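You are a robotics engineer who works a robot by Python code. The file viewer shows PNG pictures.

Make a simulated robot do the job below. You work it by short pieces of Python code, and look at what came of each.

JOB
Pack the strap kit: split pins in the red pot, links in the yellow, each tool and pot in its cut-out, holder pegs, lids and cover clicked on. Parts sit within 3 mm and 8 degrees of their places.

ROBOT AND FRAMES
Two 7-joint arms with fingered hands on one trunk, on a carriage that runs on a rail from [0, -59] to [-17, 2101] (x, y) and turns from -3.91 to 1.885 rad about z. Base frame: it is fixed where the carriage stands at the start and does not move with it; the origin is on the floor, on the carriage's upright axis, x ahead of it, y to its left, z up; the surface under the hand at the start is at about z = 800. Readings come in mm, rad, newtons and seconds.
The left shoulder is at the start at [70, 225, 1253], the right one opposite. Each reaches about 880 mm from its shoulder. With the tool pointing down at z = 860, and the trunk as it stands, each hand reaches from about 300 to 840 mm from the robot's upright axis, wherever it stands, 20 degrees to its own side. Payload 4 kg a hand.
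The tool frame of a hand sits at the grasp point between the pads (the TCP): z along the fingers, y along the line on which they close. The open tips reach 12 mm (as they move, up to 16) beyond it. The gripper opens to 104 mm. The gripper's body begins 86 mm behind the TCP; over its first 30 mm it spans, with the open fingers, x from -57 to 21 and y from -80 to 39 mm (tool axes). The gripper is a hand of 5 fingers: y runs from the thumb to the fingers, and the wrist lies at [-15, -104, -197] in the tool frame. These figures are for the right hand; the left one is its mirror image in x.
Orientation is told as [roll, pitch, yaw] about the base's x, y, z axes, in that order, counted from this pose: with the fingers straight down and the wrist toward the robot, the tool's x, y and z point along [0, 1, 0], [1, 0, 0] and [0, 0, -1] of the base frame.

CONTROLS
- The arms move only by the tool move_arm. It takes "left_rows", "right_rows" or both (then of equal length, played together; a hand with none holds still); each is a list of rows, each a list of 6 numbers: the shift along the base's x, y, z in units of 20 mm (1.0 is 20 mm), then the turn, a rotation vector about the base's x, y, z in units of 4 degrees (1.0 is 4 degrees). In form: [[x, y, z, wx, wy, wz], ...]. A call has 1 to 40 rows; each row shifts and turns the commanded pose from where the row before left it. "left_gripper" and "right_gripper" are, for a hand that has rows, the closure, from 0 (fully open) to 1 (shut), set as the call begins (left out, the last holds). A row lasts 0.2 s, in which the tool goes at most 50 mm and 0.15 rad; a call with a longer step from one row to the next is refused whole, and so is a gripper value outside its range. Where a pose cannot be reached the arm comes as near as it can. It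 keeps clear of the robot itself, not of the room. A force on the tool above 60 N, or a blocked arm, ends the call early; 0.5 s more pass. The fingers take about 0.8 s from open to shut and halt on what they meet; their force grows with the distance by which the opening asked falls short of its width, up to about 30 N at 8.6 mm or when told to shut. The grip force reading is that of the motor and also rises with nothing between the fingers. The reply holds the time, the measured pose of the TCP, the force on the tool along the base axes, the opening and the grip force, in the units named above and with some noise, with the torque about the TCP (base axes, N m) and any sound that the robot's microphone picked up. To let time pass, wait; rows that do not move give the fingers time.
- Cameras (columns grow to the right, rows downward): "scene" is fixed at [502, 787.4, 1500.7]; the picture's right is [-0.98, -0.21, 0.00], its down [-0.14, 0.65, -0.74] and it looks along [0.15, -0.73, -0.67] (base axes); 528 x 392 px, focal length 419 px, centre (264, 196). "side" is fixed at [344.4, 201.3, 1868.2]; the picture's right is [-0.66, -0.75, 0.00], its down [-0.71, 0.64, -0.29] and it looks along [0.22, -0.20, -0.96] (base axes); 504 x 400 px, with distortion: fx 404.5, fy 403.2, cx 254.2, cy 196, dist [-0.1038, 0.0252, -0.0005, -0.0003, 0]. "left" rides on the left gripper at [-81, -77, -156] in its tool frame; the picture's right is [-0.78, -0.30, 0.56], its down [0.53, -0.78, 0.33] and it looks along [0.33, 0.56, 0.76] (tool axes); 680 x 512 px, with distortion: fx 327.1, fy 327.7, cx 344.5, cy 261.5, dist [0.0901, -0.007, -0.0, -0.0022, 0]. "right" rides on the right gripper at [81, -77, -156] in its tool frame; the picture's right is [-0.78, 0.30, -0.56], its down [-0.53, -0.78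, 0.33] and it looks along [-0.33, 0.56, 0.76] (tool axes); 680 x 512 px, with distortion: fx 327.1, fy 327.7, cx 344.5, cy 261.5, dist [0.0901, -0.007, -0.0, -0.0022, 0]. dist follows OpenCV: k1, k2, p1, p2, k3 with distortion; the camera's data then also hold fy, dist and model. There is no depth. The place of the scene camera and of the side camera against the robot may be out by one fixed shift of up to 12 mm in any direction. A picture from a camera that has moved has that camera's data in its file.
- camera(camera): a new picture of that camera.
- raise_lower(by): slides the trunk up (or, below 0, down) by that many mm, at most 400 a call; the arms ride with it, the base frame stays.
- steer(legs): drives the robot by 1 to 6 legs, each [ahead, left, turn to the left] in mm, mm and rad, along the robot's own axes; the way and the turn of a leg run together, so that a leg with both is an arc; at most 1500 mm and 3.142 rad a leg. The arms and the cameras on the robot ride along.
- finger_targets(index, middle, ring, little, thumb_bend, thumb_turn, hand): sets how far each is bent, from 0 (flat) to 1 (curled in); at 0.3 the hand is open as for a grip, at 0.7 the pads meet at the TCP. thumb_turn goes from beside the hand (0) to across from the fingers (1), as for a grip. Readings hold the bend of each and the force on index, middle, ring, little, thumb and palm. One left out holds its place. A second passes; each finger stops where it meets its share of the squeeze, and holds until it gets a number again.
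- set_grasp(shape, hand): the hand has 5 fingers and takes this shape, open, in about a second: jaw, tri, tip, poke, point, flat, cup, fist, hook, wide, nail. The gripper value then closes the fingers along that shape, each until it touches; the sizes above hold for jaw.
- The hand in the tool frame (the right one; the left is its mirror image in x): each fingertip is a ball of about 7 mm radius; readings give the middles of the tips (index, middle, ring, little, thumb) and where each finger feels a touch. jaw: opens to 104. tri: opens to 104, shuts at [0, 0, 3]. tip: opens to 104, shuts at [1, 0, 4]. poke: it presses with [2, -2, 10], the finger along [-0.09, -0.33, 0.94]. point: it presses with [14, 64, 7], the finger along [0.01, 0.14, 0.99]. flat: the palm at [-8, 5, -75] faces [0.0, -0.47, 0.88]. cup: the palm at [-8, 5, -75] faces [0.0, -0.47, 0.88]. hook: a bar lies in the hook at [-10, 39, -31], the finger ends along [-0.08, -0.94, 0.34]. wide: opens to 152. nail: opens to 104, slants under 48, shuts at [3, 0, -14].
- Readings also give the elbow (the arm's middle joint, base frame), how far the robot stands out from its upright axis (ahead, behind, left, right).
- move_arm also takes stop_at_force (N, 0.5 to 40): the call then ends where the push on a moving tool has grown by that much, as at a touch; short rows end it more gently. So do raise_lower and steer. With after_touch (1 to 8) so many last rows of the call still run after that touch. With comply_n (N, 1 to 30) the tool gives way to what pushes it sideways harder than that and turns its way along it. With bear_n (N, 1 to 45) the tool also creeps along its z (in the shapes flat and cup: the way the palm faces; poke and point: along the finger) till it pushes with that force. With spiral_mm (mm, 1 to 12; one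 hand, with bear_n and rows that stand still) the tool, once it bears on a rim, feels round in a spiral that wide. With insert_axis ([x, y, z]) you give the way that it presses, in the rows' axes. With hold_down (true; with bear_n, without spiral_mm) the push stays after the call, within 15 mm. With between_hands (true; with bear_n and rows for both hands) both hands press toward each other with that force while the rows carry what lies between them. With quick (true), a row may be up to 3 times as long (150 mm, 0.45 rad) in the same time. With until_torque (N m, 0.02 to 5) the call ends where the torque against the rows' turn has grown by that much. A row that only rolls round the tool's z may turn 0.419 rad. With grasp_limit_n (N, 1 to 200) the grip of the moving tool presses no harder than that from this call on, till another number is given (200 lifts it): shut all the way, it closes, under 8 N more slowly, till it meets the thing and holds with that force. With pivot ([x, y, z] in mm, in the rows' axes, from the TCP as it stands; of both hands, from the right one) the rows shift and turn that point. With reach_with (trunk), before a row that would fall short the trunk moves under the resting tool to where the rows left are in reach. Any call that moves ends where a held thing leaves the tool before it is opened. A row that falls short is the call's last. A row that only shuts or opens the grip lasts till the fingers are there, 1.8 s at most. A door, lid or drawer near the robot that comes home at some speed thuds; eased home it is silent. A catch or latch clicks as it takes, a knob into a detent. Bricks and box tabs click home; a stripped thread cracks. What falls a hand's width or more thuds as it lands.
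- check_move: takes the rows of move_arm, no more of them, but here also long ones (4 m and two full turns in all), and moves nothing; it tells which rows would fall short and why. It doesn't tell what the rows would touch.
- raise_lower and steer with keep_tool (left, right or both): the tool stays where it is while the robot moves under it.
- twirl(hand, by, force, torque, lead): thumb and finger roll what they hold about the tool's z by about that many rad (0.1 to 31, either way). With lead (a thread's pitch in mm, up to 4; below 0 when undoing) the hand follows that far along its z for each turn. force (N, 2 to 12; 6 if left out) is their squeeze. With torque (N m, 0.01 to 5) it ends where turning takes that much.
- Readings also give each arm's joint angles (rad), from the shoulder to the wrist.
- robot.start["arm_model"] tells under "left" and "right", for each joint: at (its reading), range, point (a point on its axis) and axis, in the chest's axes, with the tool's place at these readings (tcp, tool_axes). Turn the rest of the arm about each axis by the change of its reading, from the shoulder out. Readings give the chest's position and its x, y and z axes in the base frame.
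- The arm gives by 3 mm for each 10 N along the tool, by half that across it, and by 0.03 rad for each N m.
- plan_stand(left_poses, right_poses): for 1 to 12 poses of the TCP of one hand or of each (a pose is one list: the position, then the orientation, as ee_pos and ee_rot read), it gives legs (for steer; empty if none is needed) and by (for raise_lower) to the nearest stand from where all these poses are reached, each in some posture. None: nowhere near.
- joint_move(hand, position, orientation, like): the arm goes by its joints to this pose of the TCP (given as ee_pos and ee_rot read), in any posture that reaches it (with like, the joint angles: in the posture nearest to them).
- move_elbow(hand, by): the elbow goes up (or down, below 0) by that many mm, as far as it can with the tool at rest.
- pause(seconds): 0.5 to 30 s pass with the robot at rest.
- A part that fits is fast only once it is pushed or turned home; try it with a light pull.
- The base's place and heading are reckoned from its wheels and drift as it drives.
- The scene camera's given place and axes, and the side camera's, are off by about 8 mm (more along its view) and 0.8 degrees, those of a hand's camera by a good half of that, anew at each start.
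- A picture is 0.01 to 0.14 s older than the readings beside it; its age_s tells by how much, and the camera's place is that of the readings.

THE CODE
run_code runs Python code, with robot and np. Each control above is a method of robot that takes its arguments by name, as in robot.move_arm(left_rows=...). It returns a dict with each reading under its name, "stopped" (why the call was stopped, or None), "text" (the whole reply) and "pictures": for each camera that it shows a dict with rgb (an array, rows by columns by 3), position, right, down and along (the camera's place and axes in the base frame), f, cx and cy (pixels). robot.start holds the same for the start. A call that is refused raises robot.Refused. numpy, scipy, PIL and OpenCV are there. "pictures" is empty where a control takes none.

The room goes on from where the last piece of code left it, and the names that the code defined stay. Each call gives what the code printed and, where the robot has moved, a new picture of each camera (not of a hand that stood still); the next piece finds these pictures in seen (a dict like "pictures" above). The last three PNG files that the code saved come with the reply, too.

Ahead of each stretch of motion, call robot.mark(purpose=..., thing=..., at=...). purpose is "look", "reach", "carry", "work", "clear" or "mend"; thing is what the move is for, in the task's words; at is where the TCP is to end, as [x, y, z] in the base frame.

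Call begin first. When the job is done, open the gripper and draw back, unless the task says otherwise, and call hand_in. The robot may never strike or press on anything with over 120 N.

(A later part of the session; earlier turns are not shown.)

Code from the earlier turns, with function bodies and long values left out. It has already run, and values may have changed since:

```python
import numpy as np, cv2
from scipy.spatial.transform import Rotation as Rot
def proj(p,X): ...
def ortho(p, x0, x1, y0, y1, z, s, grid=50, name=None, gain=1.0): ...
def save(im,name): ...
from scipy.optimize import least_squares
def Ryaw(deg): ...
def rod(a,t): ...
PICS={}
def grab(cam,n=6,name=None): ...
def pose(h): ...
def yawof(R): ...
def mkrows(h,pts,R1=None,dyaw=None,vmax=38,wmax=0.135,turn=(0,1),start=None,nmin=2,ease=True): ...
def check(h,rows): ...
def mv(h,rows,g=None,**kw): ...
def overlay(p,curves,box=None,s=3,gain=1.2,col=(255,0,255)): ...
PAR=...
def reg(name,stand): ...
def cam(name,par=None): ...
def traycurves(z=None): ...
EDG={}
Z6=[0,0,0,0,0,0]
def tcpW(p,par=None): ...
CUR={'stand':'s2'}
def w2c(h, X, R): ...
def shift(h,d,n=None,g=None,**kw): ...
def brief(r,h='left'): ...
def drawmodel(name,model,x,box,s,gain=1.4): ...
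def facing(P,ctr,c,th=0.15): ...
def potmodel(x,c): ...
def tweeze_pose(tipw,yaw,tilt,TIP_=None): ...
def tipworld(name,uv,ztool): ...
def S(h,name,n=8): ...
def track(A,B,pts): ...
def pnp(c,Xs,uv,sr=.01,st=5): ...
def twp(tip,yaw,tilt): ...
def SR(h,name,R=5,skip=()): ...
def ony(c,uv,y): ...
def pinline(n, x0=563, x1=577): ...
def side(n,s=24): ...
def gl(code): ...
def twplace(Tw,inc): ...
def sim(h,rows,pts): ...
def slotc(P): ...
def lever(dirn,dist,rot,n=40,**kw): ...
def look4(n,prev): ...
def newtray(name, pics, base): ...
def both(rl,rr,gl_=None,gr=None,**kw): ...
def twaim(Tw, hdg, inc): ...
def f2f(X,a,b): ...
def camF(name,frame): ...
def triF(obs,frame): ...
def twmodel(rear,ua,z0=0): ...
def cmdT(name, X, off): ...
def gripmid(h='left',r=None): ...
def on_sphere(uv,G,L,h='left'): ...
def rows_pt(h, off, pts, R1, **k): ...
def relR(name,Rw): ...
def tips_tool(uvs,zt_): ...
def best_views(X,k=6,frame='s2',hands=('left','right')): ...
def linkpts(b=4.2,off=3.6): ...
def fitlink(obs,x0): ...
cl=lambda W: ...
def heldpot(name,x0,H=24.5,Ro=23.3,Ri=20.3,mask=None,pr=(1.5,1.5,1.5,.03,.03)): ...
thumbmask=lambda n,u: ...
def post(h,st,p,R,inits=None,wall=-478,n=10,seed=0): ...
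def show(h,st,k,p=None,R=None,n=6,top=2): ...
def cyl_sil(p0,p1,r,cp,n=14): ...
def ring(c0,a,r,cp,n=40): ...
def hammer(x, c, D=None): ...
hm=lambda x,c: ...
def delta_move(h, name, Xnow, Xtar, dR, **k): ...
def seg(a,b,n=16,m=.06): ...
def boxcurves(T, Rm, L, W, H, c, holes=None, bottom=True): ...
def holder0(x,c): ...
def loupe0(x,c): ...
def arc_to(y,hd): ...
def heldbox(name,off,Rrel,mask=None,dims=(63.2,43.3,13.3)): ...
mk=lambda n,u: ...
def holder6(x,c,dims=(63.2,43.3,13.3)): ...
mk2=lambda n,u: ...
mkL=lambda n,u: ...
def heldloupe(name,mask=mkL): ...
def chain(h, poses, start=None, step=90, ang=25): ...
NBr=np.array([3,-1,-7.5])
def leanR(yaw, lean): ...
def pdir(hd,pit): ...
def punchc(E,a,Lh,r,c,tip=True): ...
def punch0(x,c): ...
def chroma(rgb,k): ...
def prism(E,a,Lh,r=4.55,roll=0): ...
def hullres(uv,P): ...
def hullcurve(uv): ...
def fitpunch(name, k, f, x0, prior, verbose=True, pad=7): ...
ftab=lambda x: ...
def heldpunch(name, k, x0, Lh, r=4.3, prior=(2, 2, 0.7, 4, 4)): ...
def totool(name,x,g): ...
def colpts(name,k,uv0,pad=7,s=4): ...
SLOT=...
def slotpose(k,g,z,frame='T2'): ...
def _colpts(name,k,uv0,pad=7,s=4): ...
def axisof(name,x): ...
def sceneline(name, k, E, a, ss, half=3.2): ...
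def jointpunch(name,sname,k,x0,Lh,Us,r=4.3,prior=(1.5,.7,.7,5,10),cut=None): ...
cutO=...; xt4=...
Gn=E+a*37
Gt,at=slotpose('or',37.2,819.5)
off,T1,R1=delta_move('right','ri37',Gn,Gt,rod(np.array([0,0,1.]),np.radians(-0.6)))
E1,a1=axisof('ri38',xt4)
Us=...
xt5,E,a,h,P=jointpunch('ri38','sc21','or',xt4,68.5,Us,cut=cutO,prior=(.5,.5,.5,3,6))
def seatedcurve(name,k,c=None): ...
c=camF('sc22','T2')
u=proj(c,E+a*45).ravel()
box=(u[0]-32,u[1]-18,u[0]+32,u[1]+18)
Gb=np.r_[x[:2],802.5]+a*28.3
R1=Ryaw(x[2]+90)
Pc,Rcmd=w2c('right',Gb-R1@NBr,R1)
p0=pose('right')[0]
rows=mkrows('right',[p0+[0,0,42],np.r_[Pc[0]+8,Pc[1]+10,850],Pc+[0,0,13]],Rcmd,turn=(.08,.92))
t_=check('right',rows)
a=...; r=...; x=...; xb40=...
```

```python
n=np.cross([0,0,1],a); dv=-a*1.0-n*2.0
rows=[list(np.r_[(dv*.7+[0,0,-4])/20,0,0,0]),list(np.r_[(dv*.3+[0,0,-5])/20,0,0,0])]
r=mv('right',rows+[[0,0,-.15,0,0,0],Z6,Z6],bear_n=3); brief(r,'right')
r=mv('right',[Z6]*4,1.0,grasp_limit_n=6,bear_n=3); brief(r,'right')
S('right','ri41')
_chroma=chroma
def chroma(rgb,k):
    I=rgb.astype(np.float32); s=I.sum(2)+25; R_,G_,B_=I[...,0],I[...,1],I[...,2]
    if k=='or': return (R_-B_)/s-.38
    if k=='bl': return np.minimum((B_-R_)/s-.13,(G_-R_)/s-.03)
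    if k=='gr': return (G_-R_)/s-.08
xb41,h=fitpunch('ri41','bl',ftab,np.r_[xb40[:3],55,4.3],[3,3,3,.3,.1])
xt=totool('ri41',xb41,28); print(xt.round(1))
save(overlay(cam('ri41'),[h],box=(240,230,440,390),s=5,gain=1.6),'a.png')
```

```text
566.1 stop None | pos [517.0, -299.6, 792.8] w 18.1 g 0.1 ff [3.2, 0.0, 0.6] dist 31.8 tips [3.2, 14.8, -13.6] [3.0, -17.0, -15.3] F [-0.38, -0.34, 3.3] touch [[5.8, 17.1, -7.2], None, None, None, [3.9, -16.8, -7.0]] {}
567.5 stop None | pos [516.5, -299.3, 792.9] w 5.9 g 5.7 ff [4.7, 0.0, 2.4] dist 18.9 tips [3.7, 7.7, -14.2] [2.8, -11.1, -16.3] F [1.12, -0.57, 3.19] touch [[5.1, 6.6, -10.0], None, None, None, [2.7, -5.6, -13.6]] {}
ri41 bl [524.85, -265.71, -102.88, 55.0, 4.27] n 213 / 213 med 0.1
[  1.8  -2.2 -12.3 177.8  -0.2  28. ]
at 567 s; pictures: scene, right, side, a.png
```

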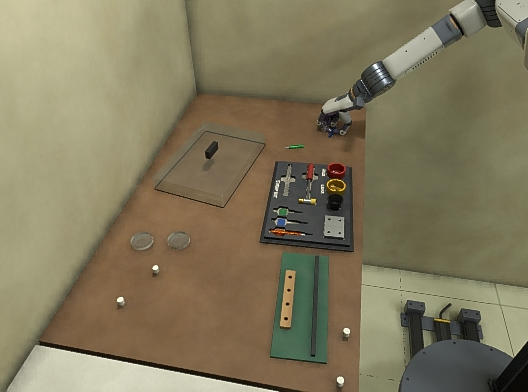

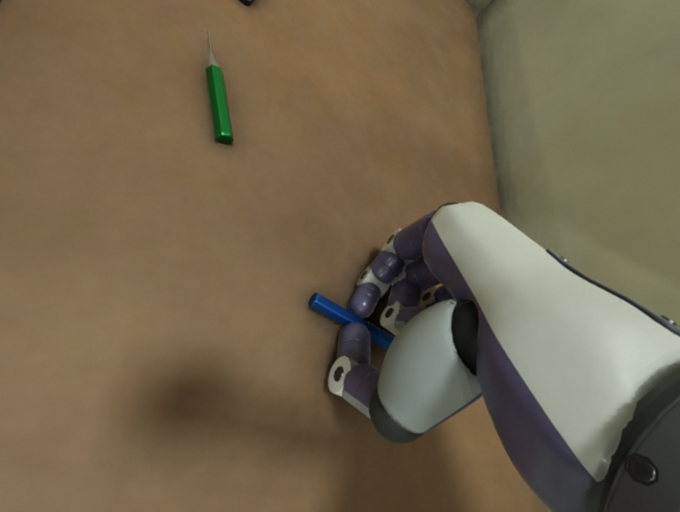

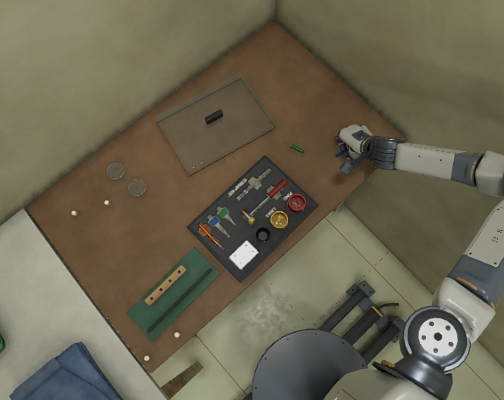

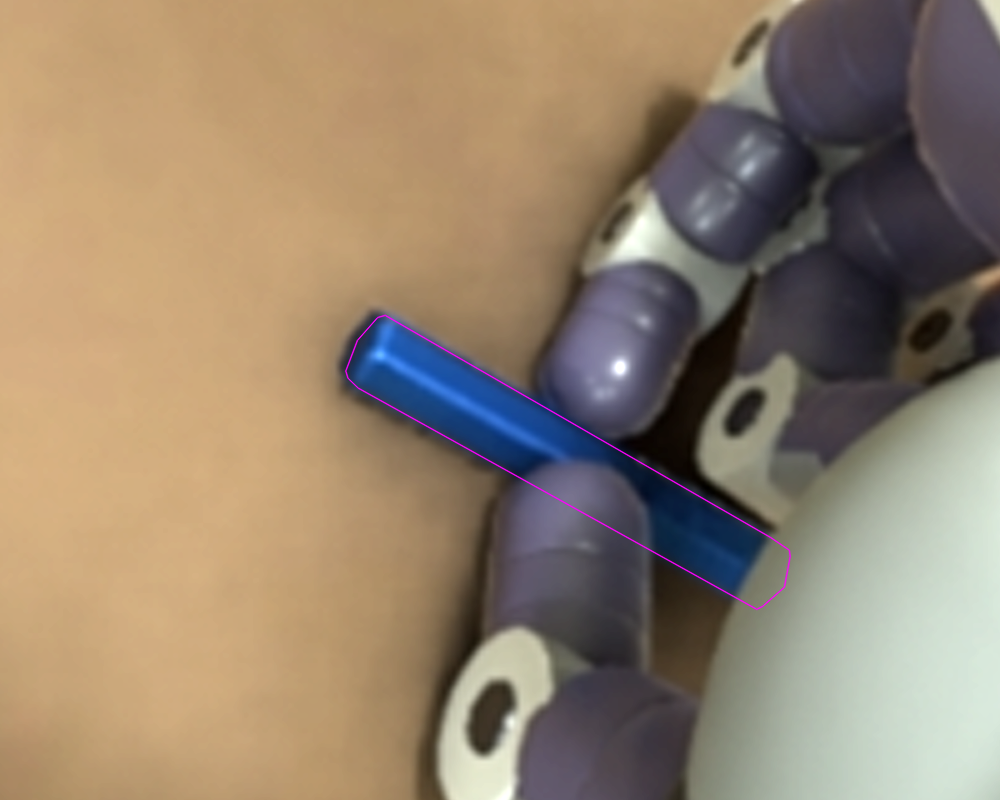

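```python
SLOT['bl']=(SLOT['bl'][0],SLOT['bl'][1],56.0); SLOT['gr']=(SLOT['gr'][0],SLOT['gr'][1],42.8)
xt=np.r_[xt[:2],-11,180,0,28.5]
Gt,at=slotpose('bl',28.5,833,'s2')
robot.mark(purpose='carry',thing='blue punch',at=[float(Gt[0]-4),float(Gt[1]-2),808.])
R1=leanR(np.degrees(np.arctan2(at[1],at[0]))+90,-2)
off=xt[:3]; Pc,Rcmd=w2c('right',Gt-R1@off,R1); T1=Pc+Rcmd@off+[-2.5,0,0]
pp,Rs=pose('right'); p0=pp+Rs@off+[0,0,16]
rows0=[[0,0,.4,0,0,0]]*2
def rows_from(h,off,start,pts,R1,**k):
    p0,Rs=start; rows=mkrows(h,pts,R1,start=(p0+Rs@off,Rs),**k); out=[]; Rk=Rs
    for r_ in rows:
        Rn=Rot.from_rotvec(np.radians(np.array(r_[3:])*4)).as_matrix()@Rk
        out.append([float(x) for x in np.r_[np.array(r_[:3])-(Rn-Rk)@off/20,r_[3:]]]); Rk=Rn
    return out
rows=rows0+rows_from('right',off,(pp+[0,0,16],Rs),[p0+[10,15,38],np.r_[590,-120,860],np.r_[T1[0],T1[1]-10,856],T1],Rcmd,turn=(.08,.92),vmax=32,wmax=.125)
t_=check('right',rows); print(len(rows),t_[:40]); print(sim('right',rows,[off])[:,0].round().tolist())
if t_.startswith('every'):
    r=mv('right',rows); brief(r,'right'); print(r['right_elbow'],r['right_joint angles'],r['chest position'])
    CUR['stand']='T2'; SR('right','ri42',skip=('ye','re','tw','ha','ho','lo','or')); grab('scene',16,'sc23'); reg('sc23','s2')
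    E1,a1=axisof('ri42',xt)
    save(overlay(cam('ri42'),traycurves()+[hullcurve(proj(cam('ri42'),prism(E1,a1,56,4.3)))],box=(260,230,440,390),s=5.5,gain=1.8),'a.png')
    c=camF('sc23','T2'); u=proj(c,E1+a1*40).ravel(); box=(u[0]-32,u[1]-18,u[0]+32,u[1]+18); save(overlay(c,[np.array([E1,E1+a1*82])]+traycurves(),box=box,s=15,gain=1.7),'b.png')
```

```text
18 every row is in reach
right fingertips a
[[515.0, -297.0, 812.0], [515.0, -297.0, 820.0], [518.0, -292.0, 833.0], [527.0, -274.0, 851.0], [539.0, -246.0, 858.0], [551.0, -217.0, 859.0], [563.0, -188.0, 859.0], [574.0, -159.0, 859.0], [583.0, -129.0, 860.0], [589.0, -98.0, 859.0], [592.0, -67.0, 859.0], [593.0, -36.0, 858.0], [594.0, -5.0, 858.0], [595.0, 26.0, 857.0], [596.0, 58.0, 857.0], [597.0, 89.0, 853.0], [597.0, 109.0, 840.0], [597.0, 113.0, 830.0]]
571.5 stop None | pos [594.4, 110.6, 816.9] w 3.2 g 6.0 ff [4.9, 0.1, 4.8] dist 17.3 tips [3.9, 6.7, -14.5] [2.9, -10.6, -15.1] F [-0.1, 0.6, 0.5] touch [[0.6, 1.8, -8.6], None, None, None, [2.5, -5.3, -10.9]] {}
[441.1, -70.6, 1095.5] [1.264, 0.529, -1.632, 1.445, 1.042, -1.909, 2.717] [-0.6, 212.7, 1188.1]
ri42 coarse [6.  4.  2.5] 14
ri42 coarse [5.2 0.5 1. ] 16
ri42 [-3.1346e+00 -1.1053e+00  2.3423e+00 -5.0000e-04  1.6000e-03  0.0000e+00]
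at 572 s; pictures: scene, right, side, a.png, b.png
```

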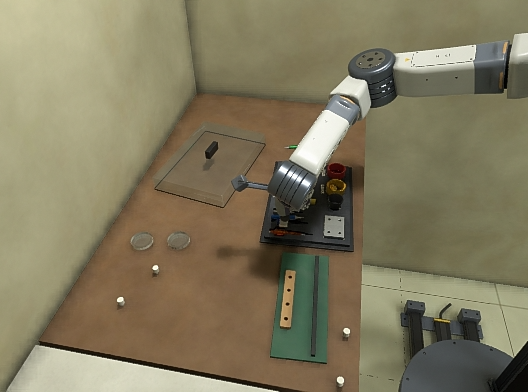

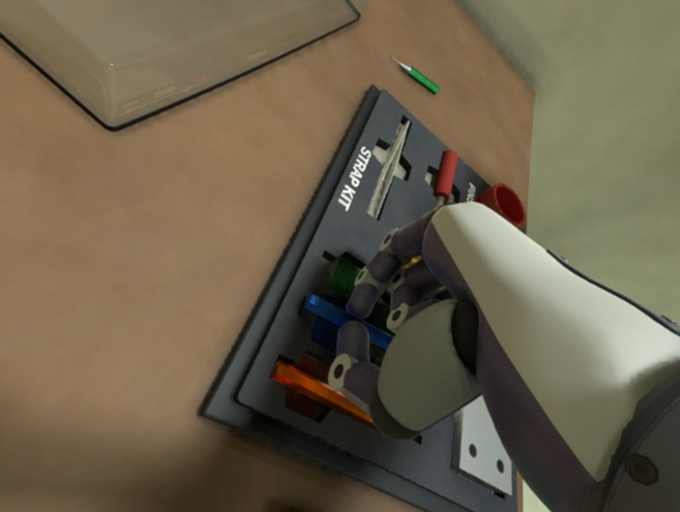

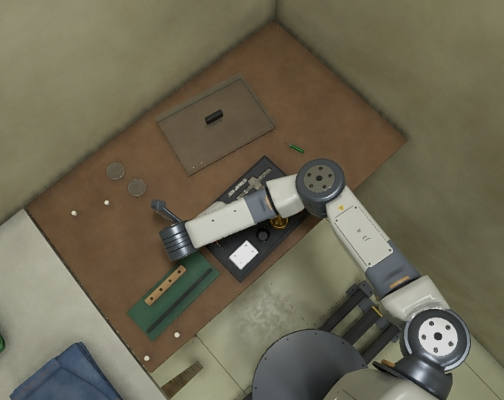

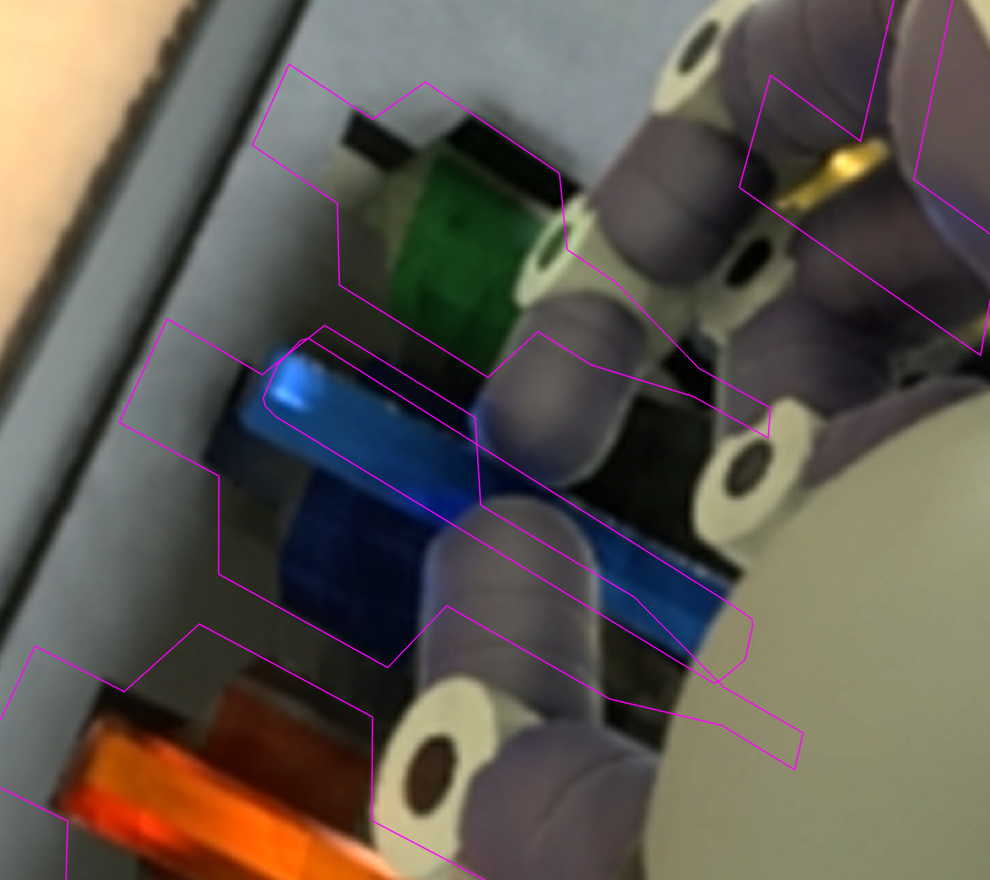

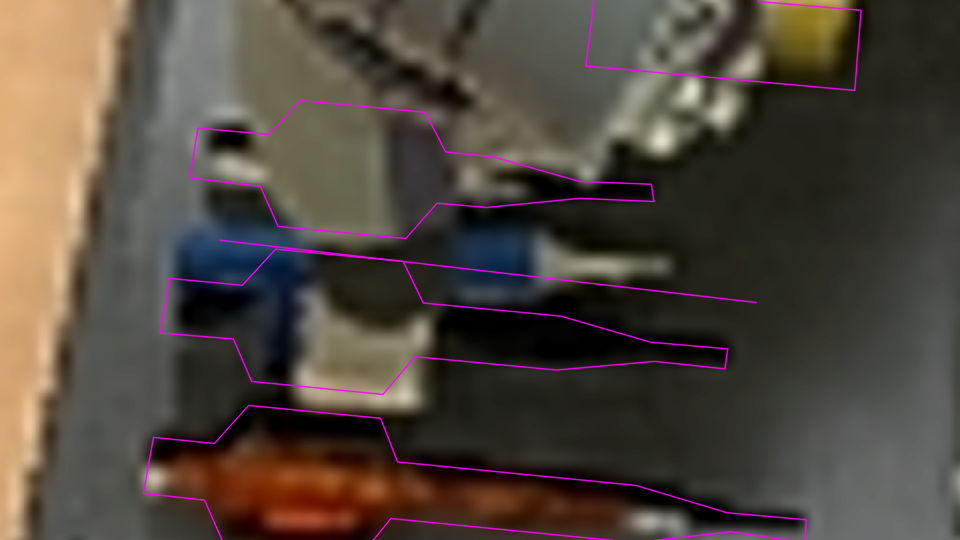

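```python
ims=[]
for n in ('ri28','ri39','ri17'):
    c=camF(n,'T2'); ims.append(ortho(c,430,680,-150,200,818,2.4,grid=20,gain=1.8))
save(np.vstack(ims[:2]),'a.png'); save(ims[2],'b.png')
```

```text
at 572 s; pictures: a.png, b.png
```

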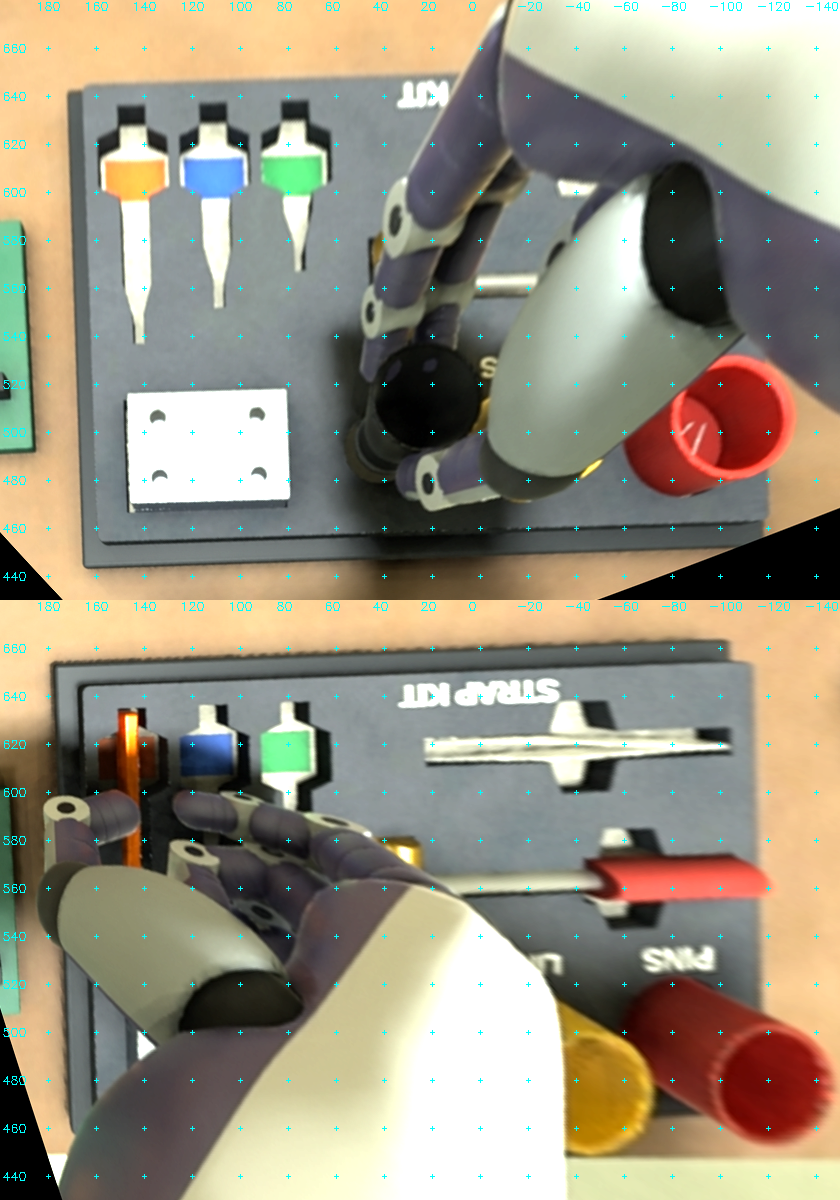

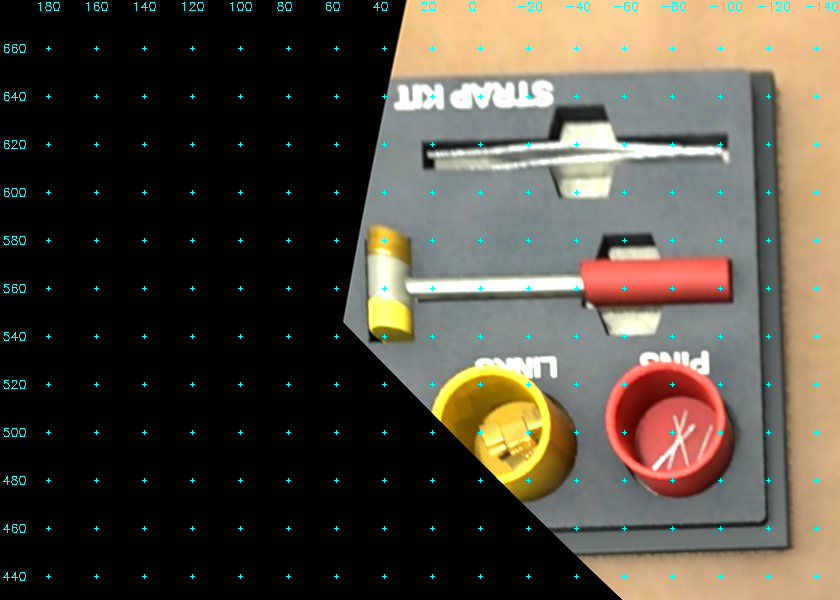

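```python
def patch(c,X,half,s=3):
    im=ortho(c,X[0]-half,X[0]+half,X[1]-half,X[1]+half,X[2],s,grid=0).astype(np.float32).mean(2)
    g=np.log(im+12); return cv2.GaussianBlur(g,(0,0),1.0)-cv2.GaussianBlur(g,(0,0),7)
def REG(name,ref,pts,n0=None,half=9,R=6,thr=.6,verbose=True,sp=(2.5,.005)):
    if n0 is not None: PAR['n_'+name]=np.array(n0,float)
    for it,R_ in enumerate((R,2)):
        c=cam(name); cr=camF(ref,PICS[name]['stand']); obs=[]; inf=[]
        for X in pts:
            X=np.array(X,float); u=proj(c,X).ravel()
            if not(10<u[0]<670 and 10<u[1]<502): continue
            T=patch(cr,X,half); I=patch(c,X,half+R_); m=cv2.matchTemplate(I,T,cv2.TM_CCOEFF_NORMED); i,j=np.unravel_index(m.argmax(),m.shape)
            if m[i,j]<thr or min(i,j)==0 or i==m.shape[0]-1 or j==m.shape[1]-1: inf.append((X[:2].tolist(),round(float(m.max()),2),'x')); continue
            di=.5*(m[i-1,j]-m[i+1,j])/(m[i-1,j]-2*m[i,j]+m[i+1,j]); dj=.5*(m[i,j-1]-m[i,j+1])/(m[i,j-1]-2*m[i,j]+m[i,j+1])
            d=np.array([R_-(i+di)/3,R_-(j+dj)/3,0]); obs.append((X,proj(c,X+d).ravel())); inf.append((X[:2].tolist(),round(float(m[i,j]),2),d[:2].round(1).tolist()))
        Xs=np.array([o[0] for o in obs]); Uv=np.array([o[1] for o in obs]); nref=PAR['n_'+ref] if (n0 is not None) else np.zeros(6)
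        def res(n):
            PAR['n_'+name]=n; return np.r_[(proj(cam(name),Xs)-Uv).ravel()/.3,(n-nref)/np.r_[[sp[0]]*3,[sp[1]]*3]]
        s=least_squares(res,PAR['n_'+name].copy(),loss='soft_l1',x_scale=[1,1,1,.002,.002,.002]); PAR['n_'+name]=s.x
    if verbose: print(inf); print(name,s.x.round(4).tolist(),'res px',(np.abs(s.fun[:-6])*.3).round(1).tolist())
PFAR=[(642,22,818),(643,-2,818),(644,-26,818),(645,163,818),(637,77,818),(617,20,818),(633,-42,818),(653,-110,818),(649,172,809)]
EDG.pop('ri42',None)
REG('ri42','ri39',PFAR,n0=PAR['n_ri39'])
E1,a1=axisof('ri42',xt)
Us=np.vstack([sceneline('sc23','bl',E1,a1,[1,3,5]),sceneline('sc23','bl',E1,a1,[47,50,53]),sceneline('sc23','w',E1,a1,[61,65,69],2.5)]); print(Us.round(1).tolist())
cutB=lambda P:~((P[:,0]>312)&(P[:,0]<340)&(P[:,1]>309+(P[:,0]-304)*.5-2))
xt3,E,a,h,P=jointpunch('ri42','sc23','bl',xt+[0,0,0,0,-6,0],56,Us,cut=cutB,prior=(1.5,.7,.7,4,10))
save(overlay(cam('ri42'),traycurves()+[h],box=(260,230,440,390),s=5.5,gain=1.8),'a.png'); print(slotpose('bl',28.5,821))
```

```text
[([642.0, 22.0], 0.97, [-0.1, 0.4]), ([643.0, -2.0], 0.98, [-0.1, 0.5]), ([644.0, -26.0], 0.98, [-0.1, 0.5]), ([645.0, 163.0], 0.83, [0.1, -0.2]), ([637.0, 77.0], 0.78, [-0.3, -0.5]), ([617.0, 20.0], 0.96, [0.0, 0.2]), ([633.0, -42.0], 0.94, [0.3, -1.2]), ([653.0, -110.0], 0.87, [0.3, -0.7]), ([649.0, 172.0], 0.86, [0.1, 0.2])]
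ri42 [3.3774, 0.158, 3.5751, -0.0001, 0.0023, 0.0034] res px [0.0, 0.5, 0.1, 0.5, 0.1, 0.5, 0.1, 0.5, 0.7, 0.3, 0.1, 0.2, 0.2, 1.1, 0.0, 0.7, 0.4, 0.2]
[[270.9, 216.0], [271.7, 216.1], [272.6, 216.2], [291.1, 216.5], [292.4, 216.6], [293.7, 216.8], [297.3, 217.0], [299.0, 217.0], [300.8, 217.0]]
[ 2.8000e+00 -2.5400e+00 -1.1040e+01  1.8047e+02 -6.8200e+00  5.0000e-02] rear [637.5 112.7 831.5] grip [609.2 111.9 834. ] heading 181.6 pitch 5.1
(array([608.3661366 , 110.31125455, 821.        ]), array([-0.99946744, -0.03263186,  0.        ]))
at 572 s; pictures: a.png
```

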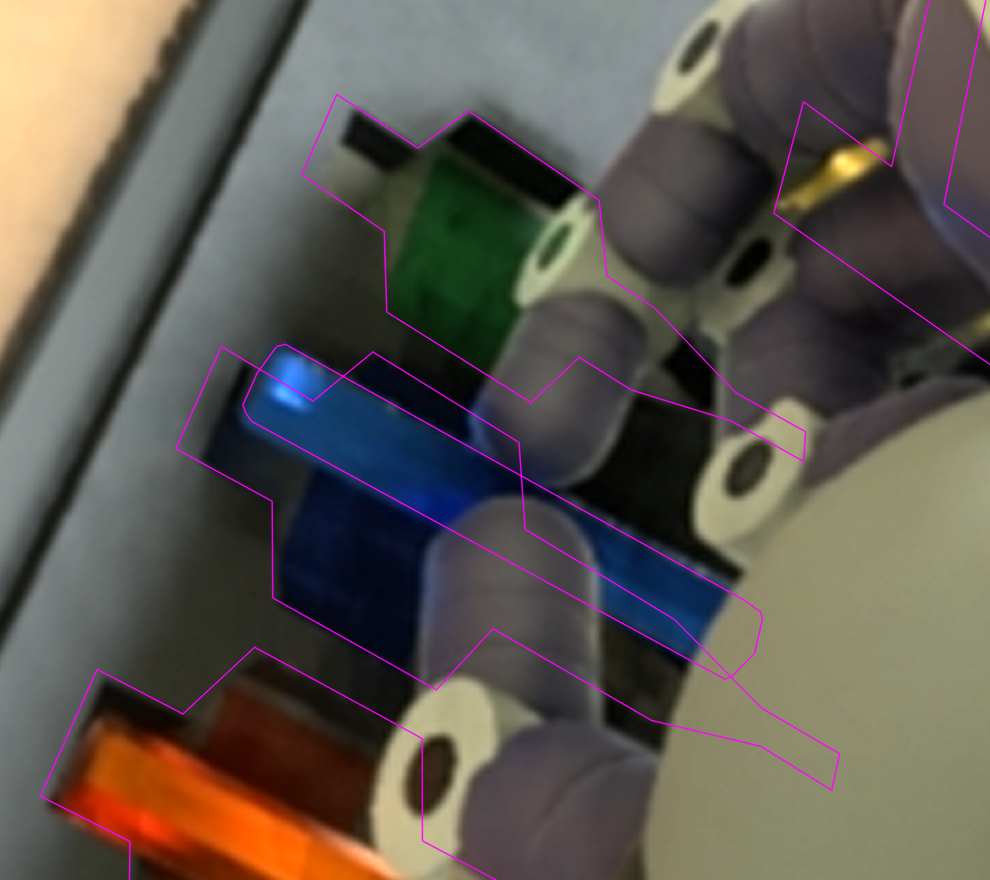

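```python
SLOT['bl']=(np.array([636.4,111.2]),SLOT['bl'][1],55.5); SLOT['gr']=(np.array([637.6,77.0]),SLOT['gr'][1],42.0)
Gn=E+a*28.5; Gt=Gn+[-2.8,-.8,0]; Gt[2]=820.5
dR=rod(np.array([0,0,1.]),np.radians(0.2))@rod(np.cross([0,0,1.],slotpose('bl',0,0)[1]),np.radians(2))
off,T1,R1=delta_move('right','ri42',Gn,Gt,dR); p0=pose('right')[0]+pose('right')[1]@off
rows=rows_pt('right',off,[np.r_[T1[:2],p0[2]-5],T1],R1,vmax=3.5,turn=(0,.5))
r=mv('right',rows,stop_at_force=1.5); brief(r,'right')
S('right','ri43'); REG('ri43','ri39',PFAR,n0=PAR['n_ri42'],verbose=False); print(PAR['n_ri43'].round(4)); grab('scene',16,'sc24'); reg('sc24','s2')
E1,a1=axisof('ri43',xt3)
Us=np.vstack([sceneline('sc24','bl',E1,a1,[1,3,5]),sceneline('sc24','bl',E1,a1,[48,50,53]),sceneline('sc24','w',E1,a1,[61,65,69],2.5)])
xt4,E,a,h,P=jointpunch('ri43','sc24','bl',xt3,56,Us,cut=cutB,prior=(.5,.5,.5,3,6))
save(overlay(cam('ri43'),[],box=(270,260,410,380),s=7,gain=2.6),'a.png')
c=camF('sc24','T2'); u=proj(c,E+a*40).ravel(); box=(u[0]-32,u[1]-18,u[0]+32,u[1]+18); save(overlay(c,traycurves(),box=box,s=15,gain=2),'b.png')
```

```text
573.2 stop stopped in row 6 (right hand): the force on the tool changed by as much as was asked; the commanded pose now lies on the row's line, as far along as the tool got | pos [594.9, 110.8, 808.9] w 3.0 g 6.3 ff [5.8, 0.0, 5.6] dist 17.3 tips [3.9, 6.7, -14.5] [2.9, -10.6, -15.1] F [0.5, 0.5, 0.2] touch [[2.4, 1.9, -9.2], None, None, None, [3.6, -6.5, -10.6]] {}
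[ 2.9300e+00 -4.6770e-01  3.2718e+00 -6.0000e-04  2.6000e-03  2.8000e-03]
[  2.81  -1.88 -11.08 181.23 -10.17   0.36] rear [636.2 110.2 822.8] grip [607.9 109.8 826. ] heading 180.9 pitch 6.4
at 573 s; pictures: scene, right, side, a.png, b.png
```

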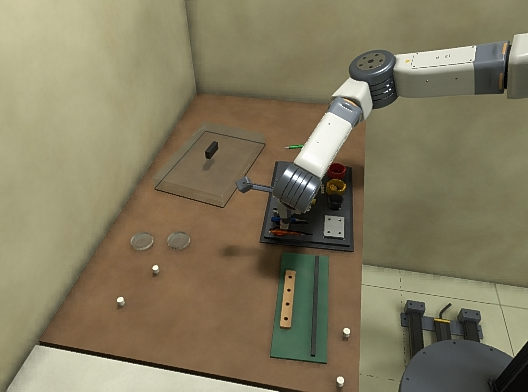

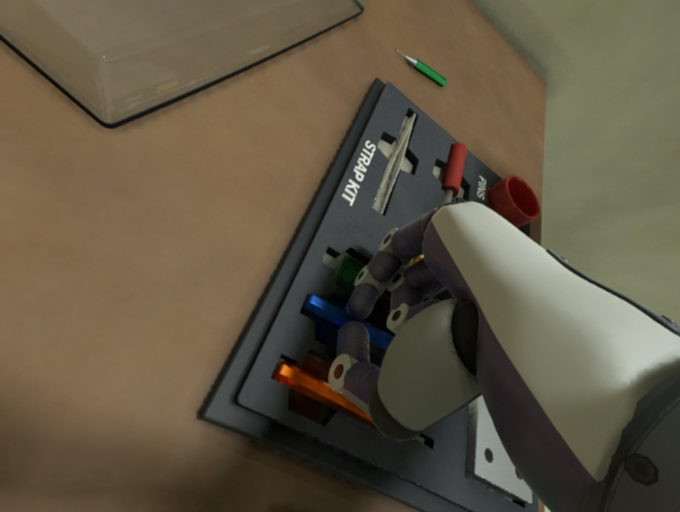

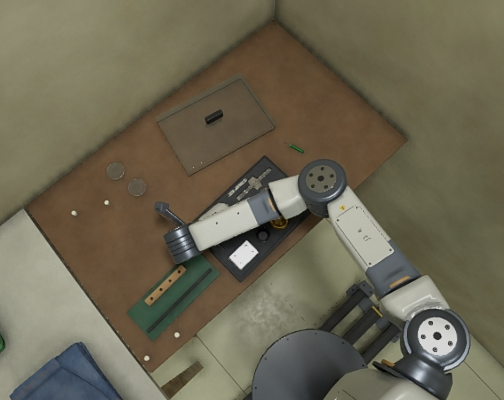

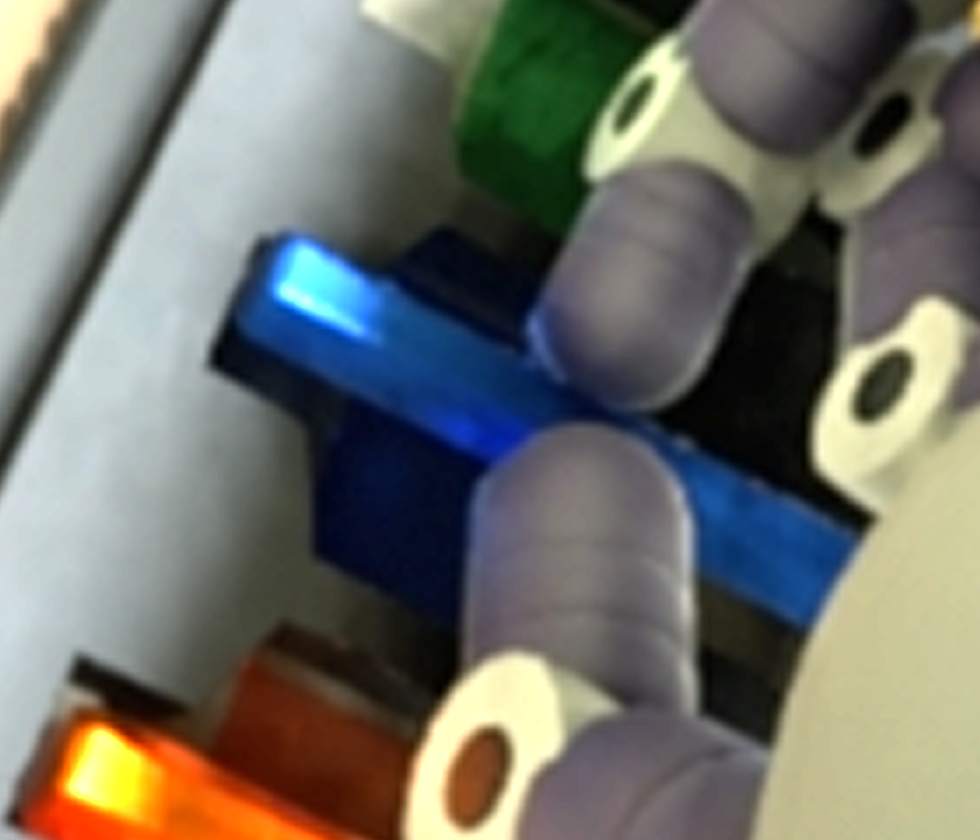

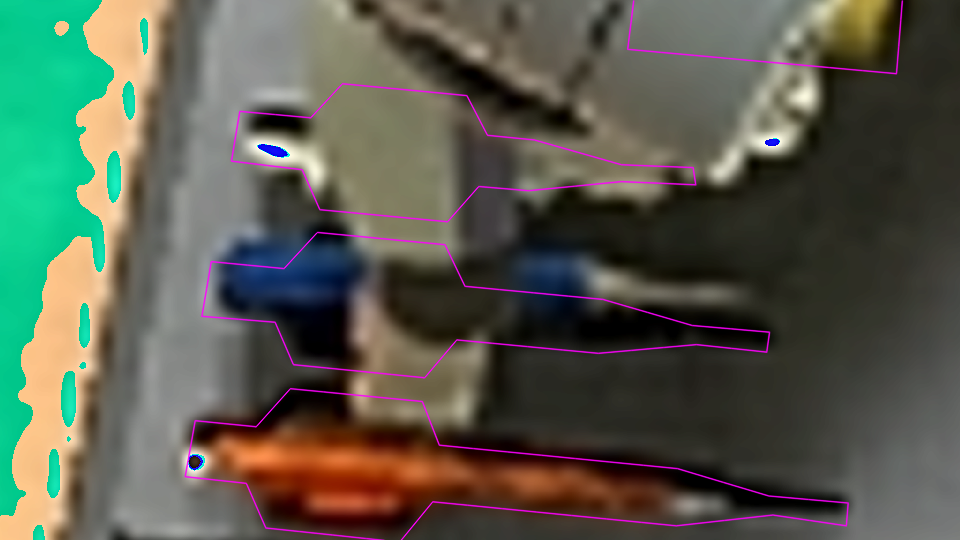

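```python
r=mv('right',[[-1.2/20,.7/20,.6/20,0,0,.1],[-.7/20,.4/20,0,0,0,.05]]); brief(r,'right')
S('right','ri44'); REG('ri44','ri39',PFAR,n0=PAR['n_ri43'],verbose=False)
E,a=axisof('ri44',xt4); print(E.round(1),(E+a*28.5).round(1),np.degrees(np.arctan2(a[1],a[0]))%360)
save(overlay(cam('ri44'),[],box=(270,260,410,380),s=7,gain=2.6),'a.png')
ok=632.8<E[0]<635.3 and abs(E[1]-111.8)<1.6
if ok:
    robot.mark(purpose='clear',thing='blue punch',at=[594,111,830])
    r=mv('right',[Z6,Z6],1-15/104); brief(r,'right'); S('right','ri45'); REG('ri45','ri39',PFAR,n0=PAR['n_ri44'],verbose=False)
    save(overlay(cam('ri45'),[seatedcurve('ri45','bl')],box=(270,260,410,380),s=7,gain=2.6),'b.png')
```

```text
573.7 stop None | pos [592.4, 110.7, 809.8] w 3.0 g 6.0 ff [5.0, 0.0, 5.4] dist 17.3 tips [3.9, 6.7, -14.5] [2.9, -10.6, -15.1] F [-0.4, -0.3, 0.5] touch [[1.1, 2.2, -8.8], None, None, None, [3.6, -6.1, -12.2]] {}
[635.1 111.2 823.5] [606.8 110.6 826.7] 181.3624397997509
575.2 stop None | pos [592.4, 110.6, 810.0] w 15.8 g 0.0 ff [0.0, 0.0, 0.0] dist 30.5 tips [3.2, 15.1, -13.8] [2.9, -15.4, -14.1] F [-0.21, 0.15, -0.03] touch None {}
at 575 s; pictures: scene, right, side, a.png, b.png
```

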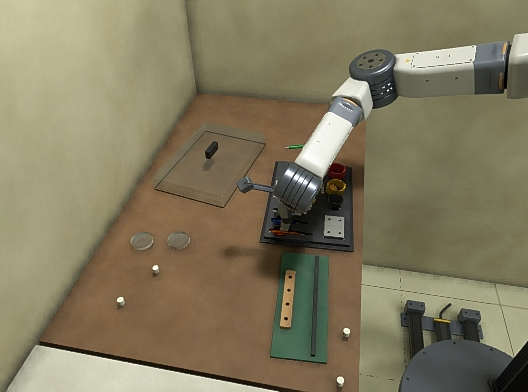

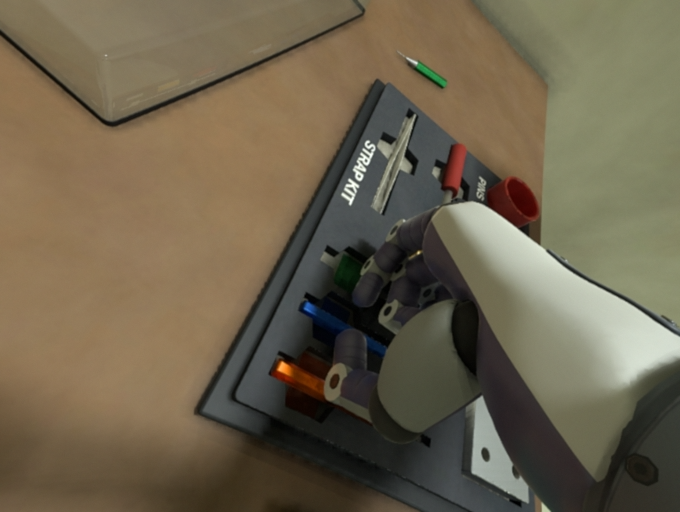

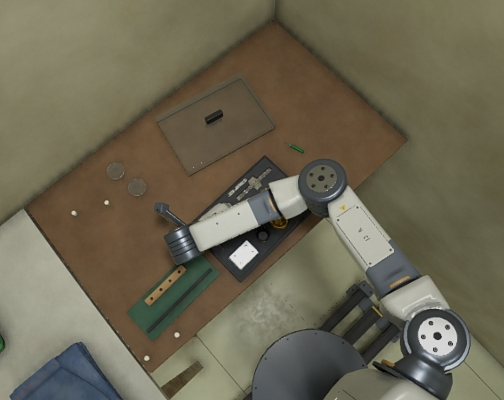

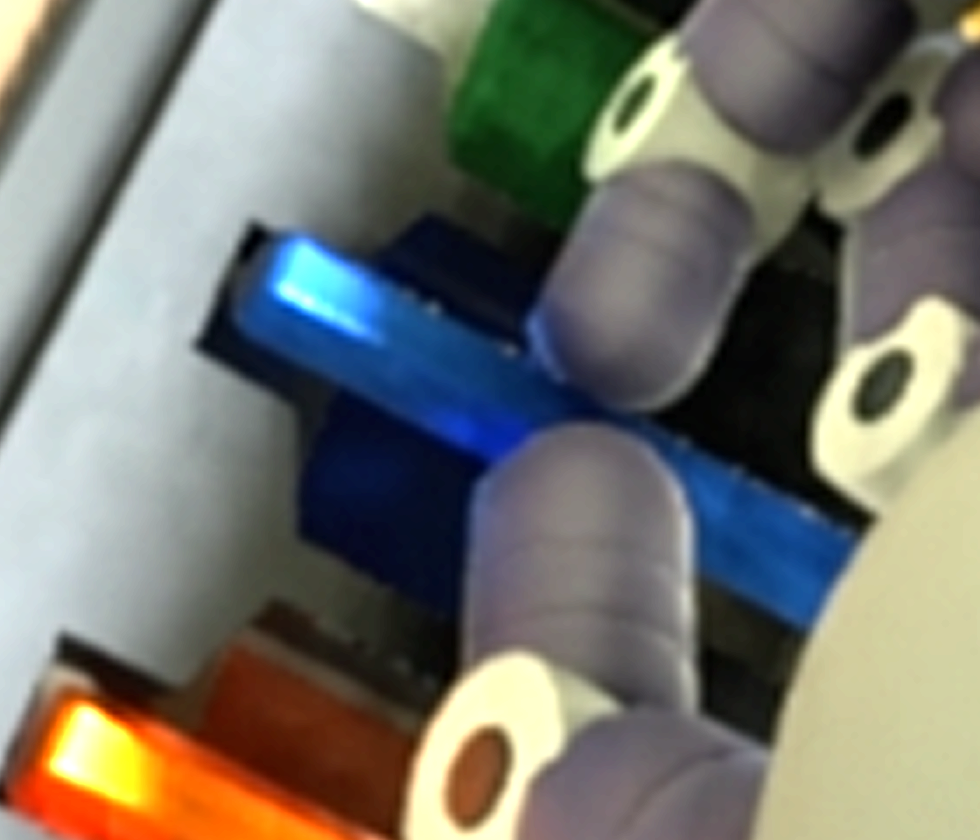

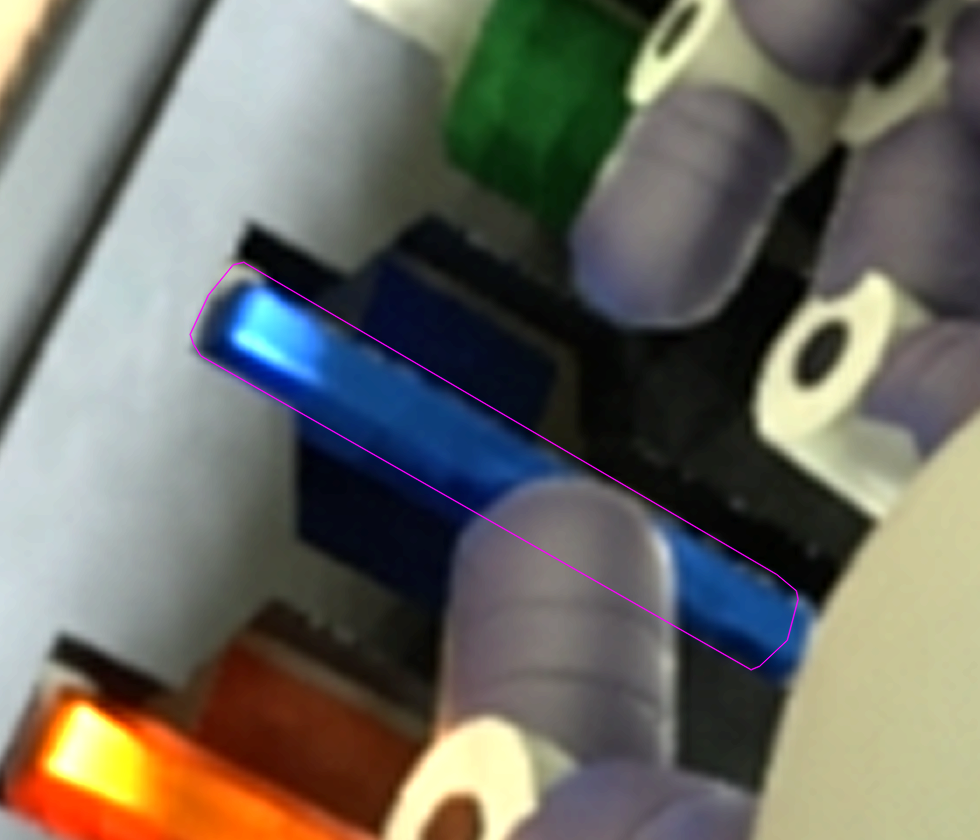

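```python
CUR['stand']='s2'
x=np.r_[595.2,-204.2,19.7,42,4.3]; a=pdir(x[2],0); Gb=np.r_[x[:2],802.5]+a*21.5
R1=Ryaw(x[2]-90); Pc,Rcmd=w2c('right',Gb-R1@NBr,R1); print(Pc)
robot.mark(purpose='reach',thing='green punch',at=[float(v) for v in Pc])
p0=pose('right')[0]
rows=mkrows('right',[p0+[0,0,34],np.r_[Pc[0],Pc[1]+5,842],Pc+[0,0,13]],Rcmd,turn=(.08,.92)); t_=check('right',rows); print(len(rows),t_[:40])
if t_.startswith('every'):
    r=mv('right',rows,1-18/104); brief(r,'right'); print(r['right_elbow'],r['right_joint angles'])
    S('right','ri46')
    x,h=fitpunch('ri46','gr',ftab,x,[3,3,3,.3,.2]); xg46=x
    t,R=tcpW(PICS['ri46']); m=gripmid('right'); M=t+R@np.r_[m[:2],-7.5]; a=pdir(x[2],0); d=M-np.r_[x[:2],802.5]; print('mid',m,'along',d@a,'across',d@np.cross([0,0,1],a),'h',d[2],'yaw',yawof(R))
    save(overlay(cam('ri46'),[h,M[None]],box=(240,230,440,390),s=5,gain=1.6),'a.png')
```

```text
[ 610.05618847 -202.35443104  792.67528307]
11 every row is in reach
right fingertips a
577.8 stop None | pos [610.2, -202.5, 803.5] w 17.2 g 0.1 ff [0.0, 0.1, 0.1] dist 32.9 tips [3.0, 16.3, -13.3] [3.0, -16.6, -15.1] F [0.3, 0.6, 0.9] touch None {}
[322.4, -261.6, 1142.5] [1.283, 1.225, -1.761, 1.585, 0.827, -1.388, 2.079]
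ri46 gr [595.82, -202.54, 19.73, 38.95, 4.83] n 215 / 293 med 0.16
mid [  3.    -0.15 -14.2 ] along 20.76716686397074 across -1.4982470823247613 h 10.925084101982861 yaw -70.2134969796775
at 578 s; pictures: scene, right, side, a.png
```

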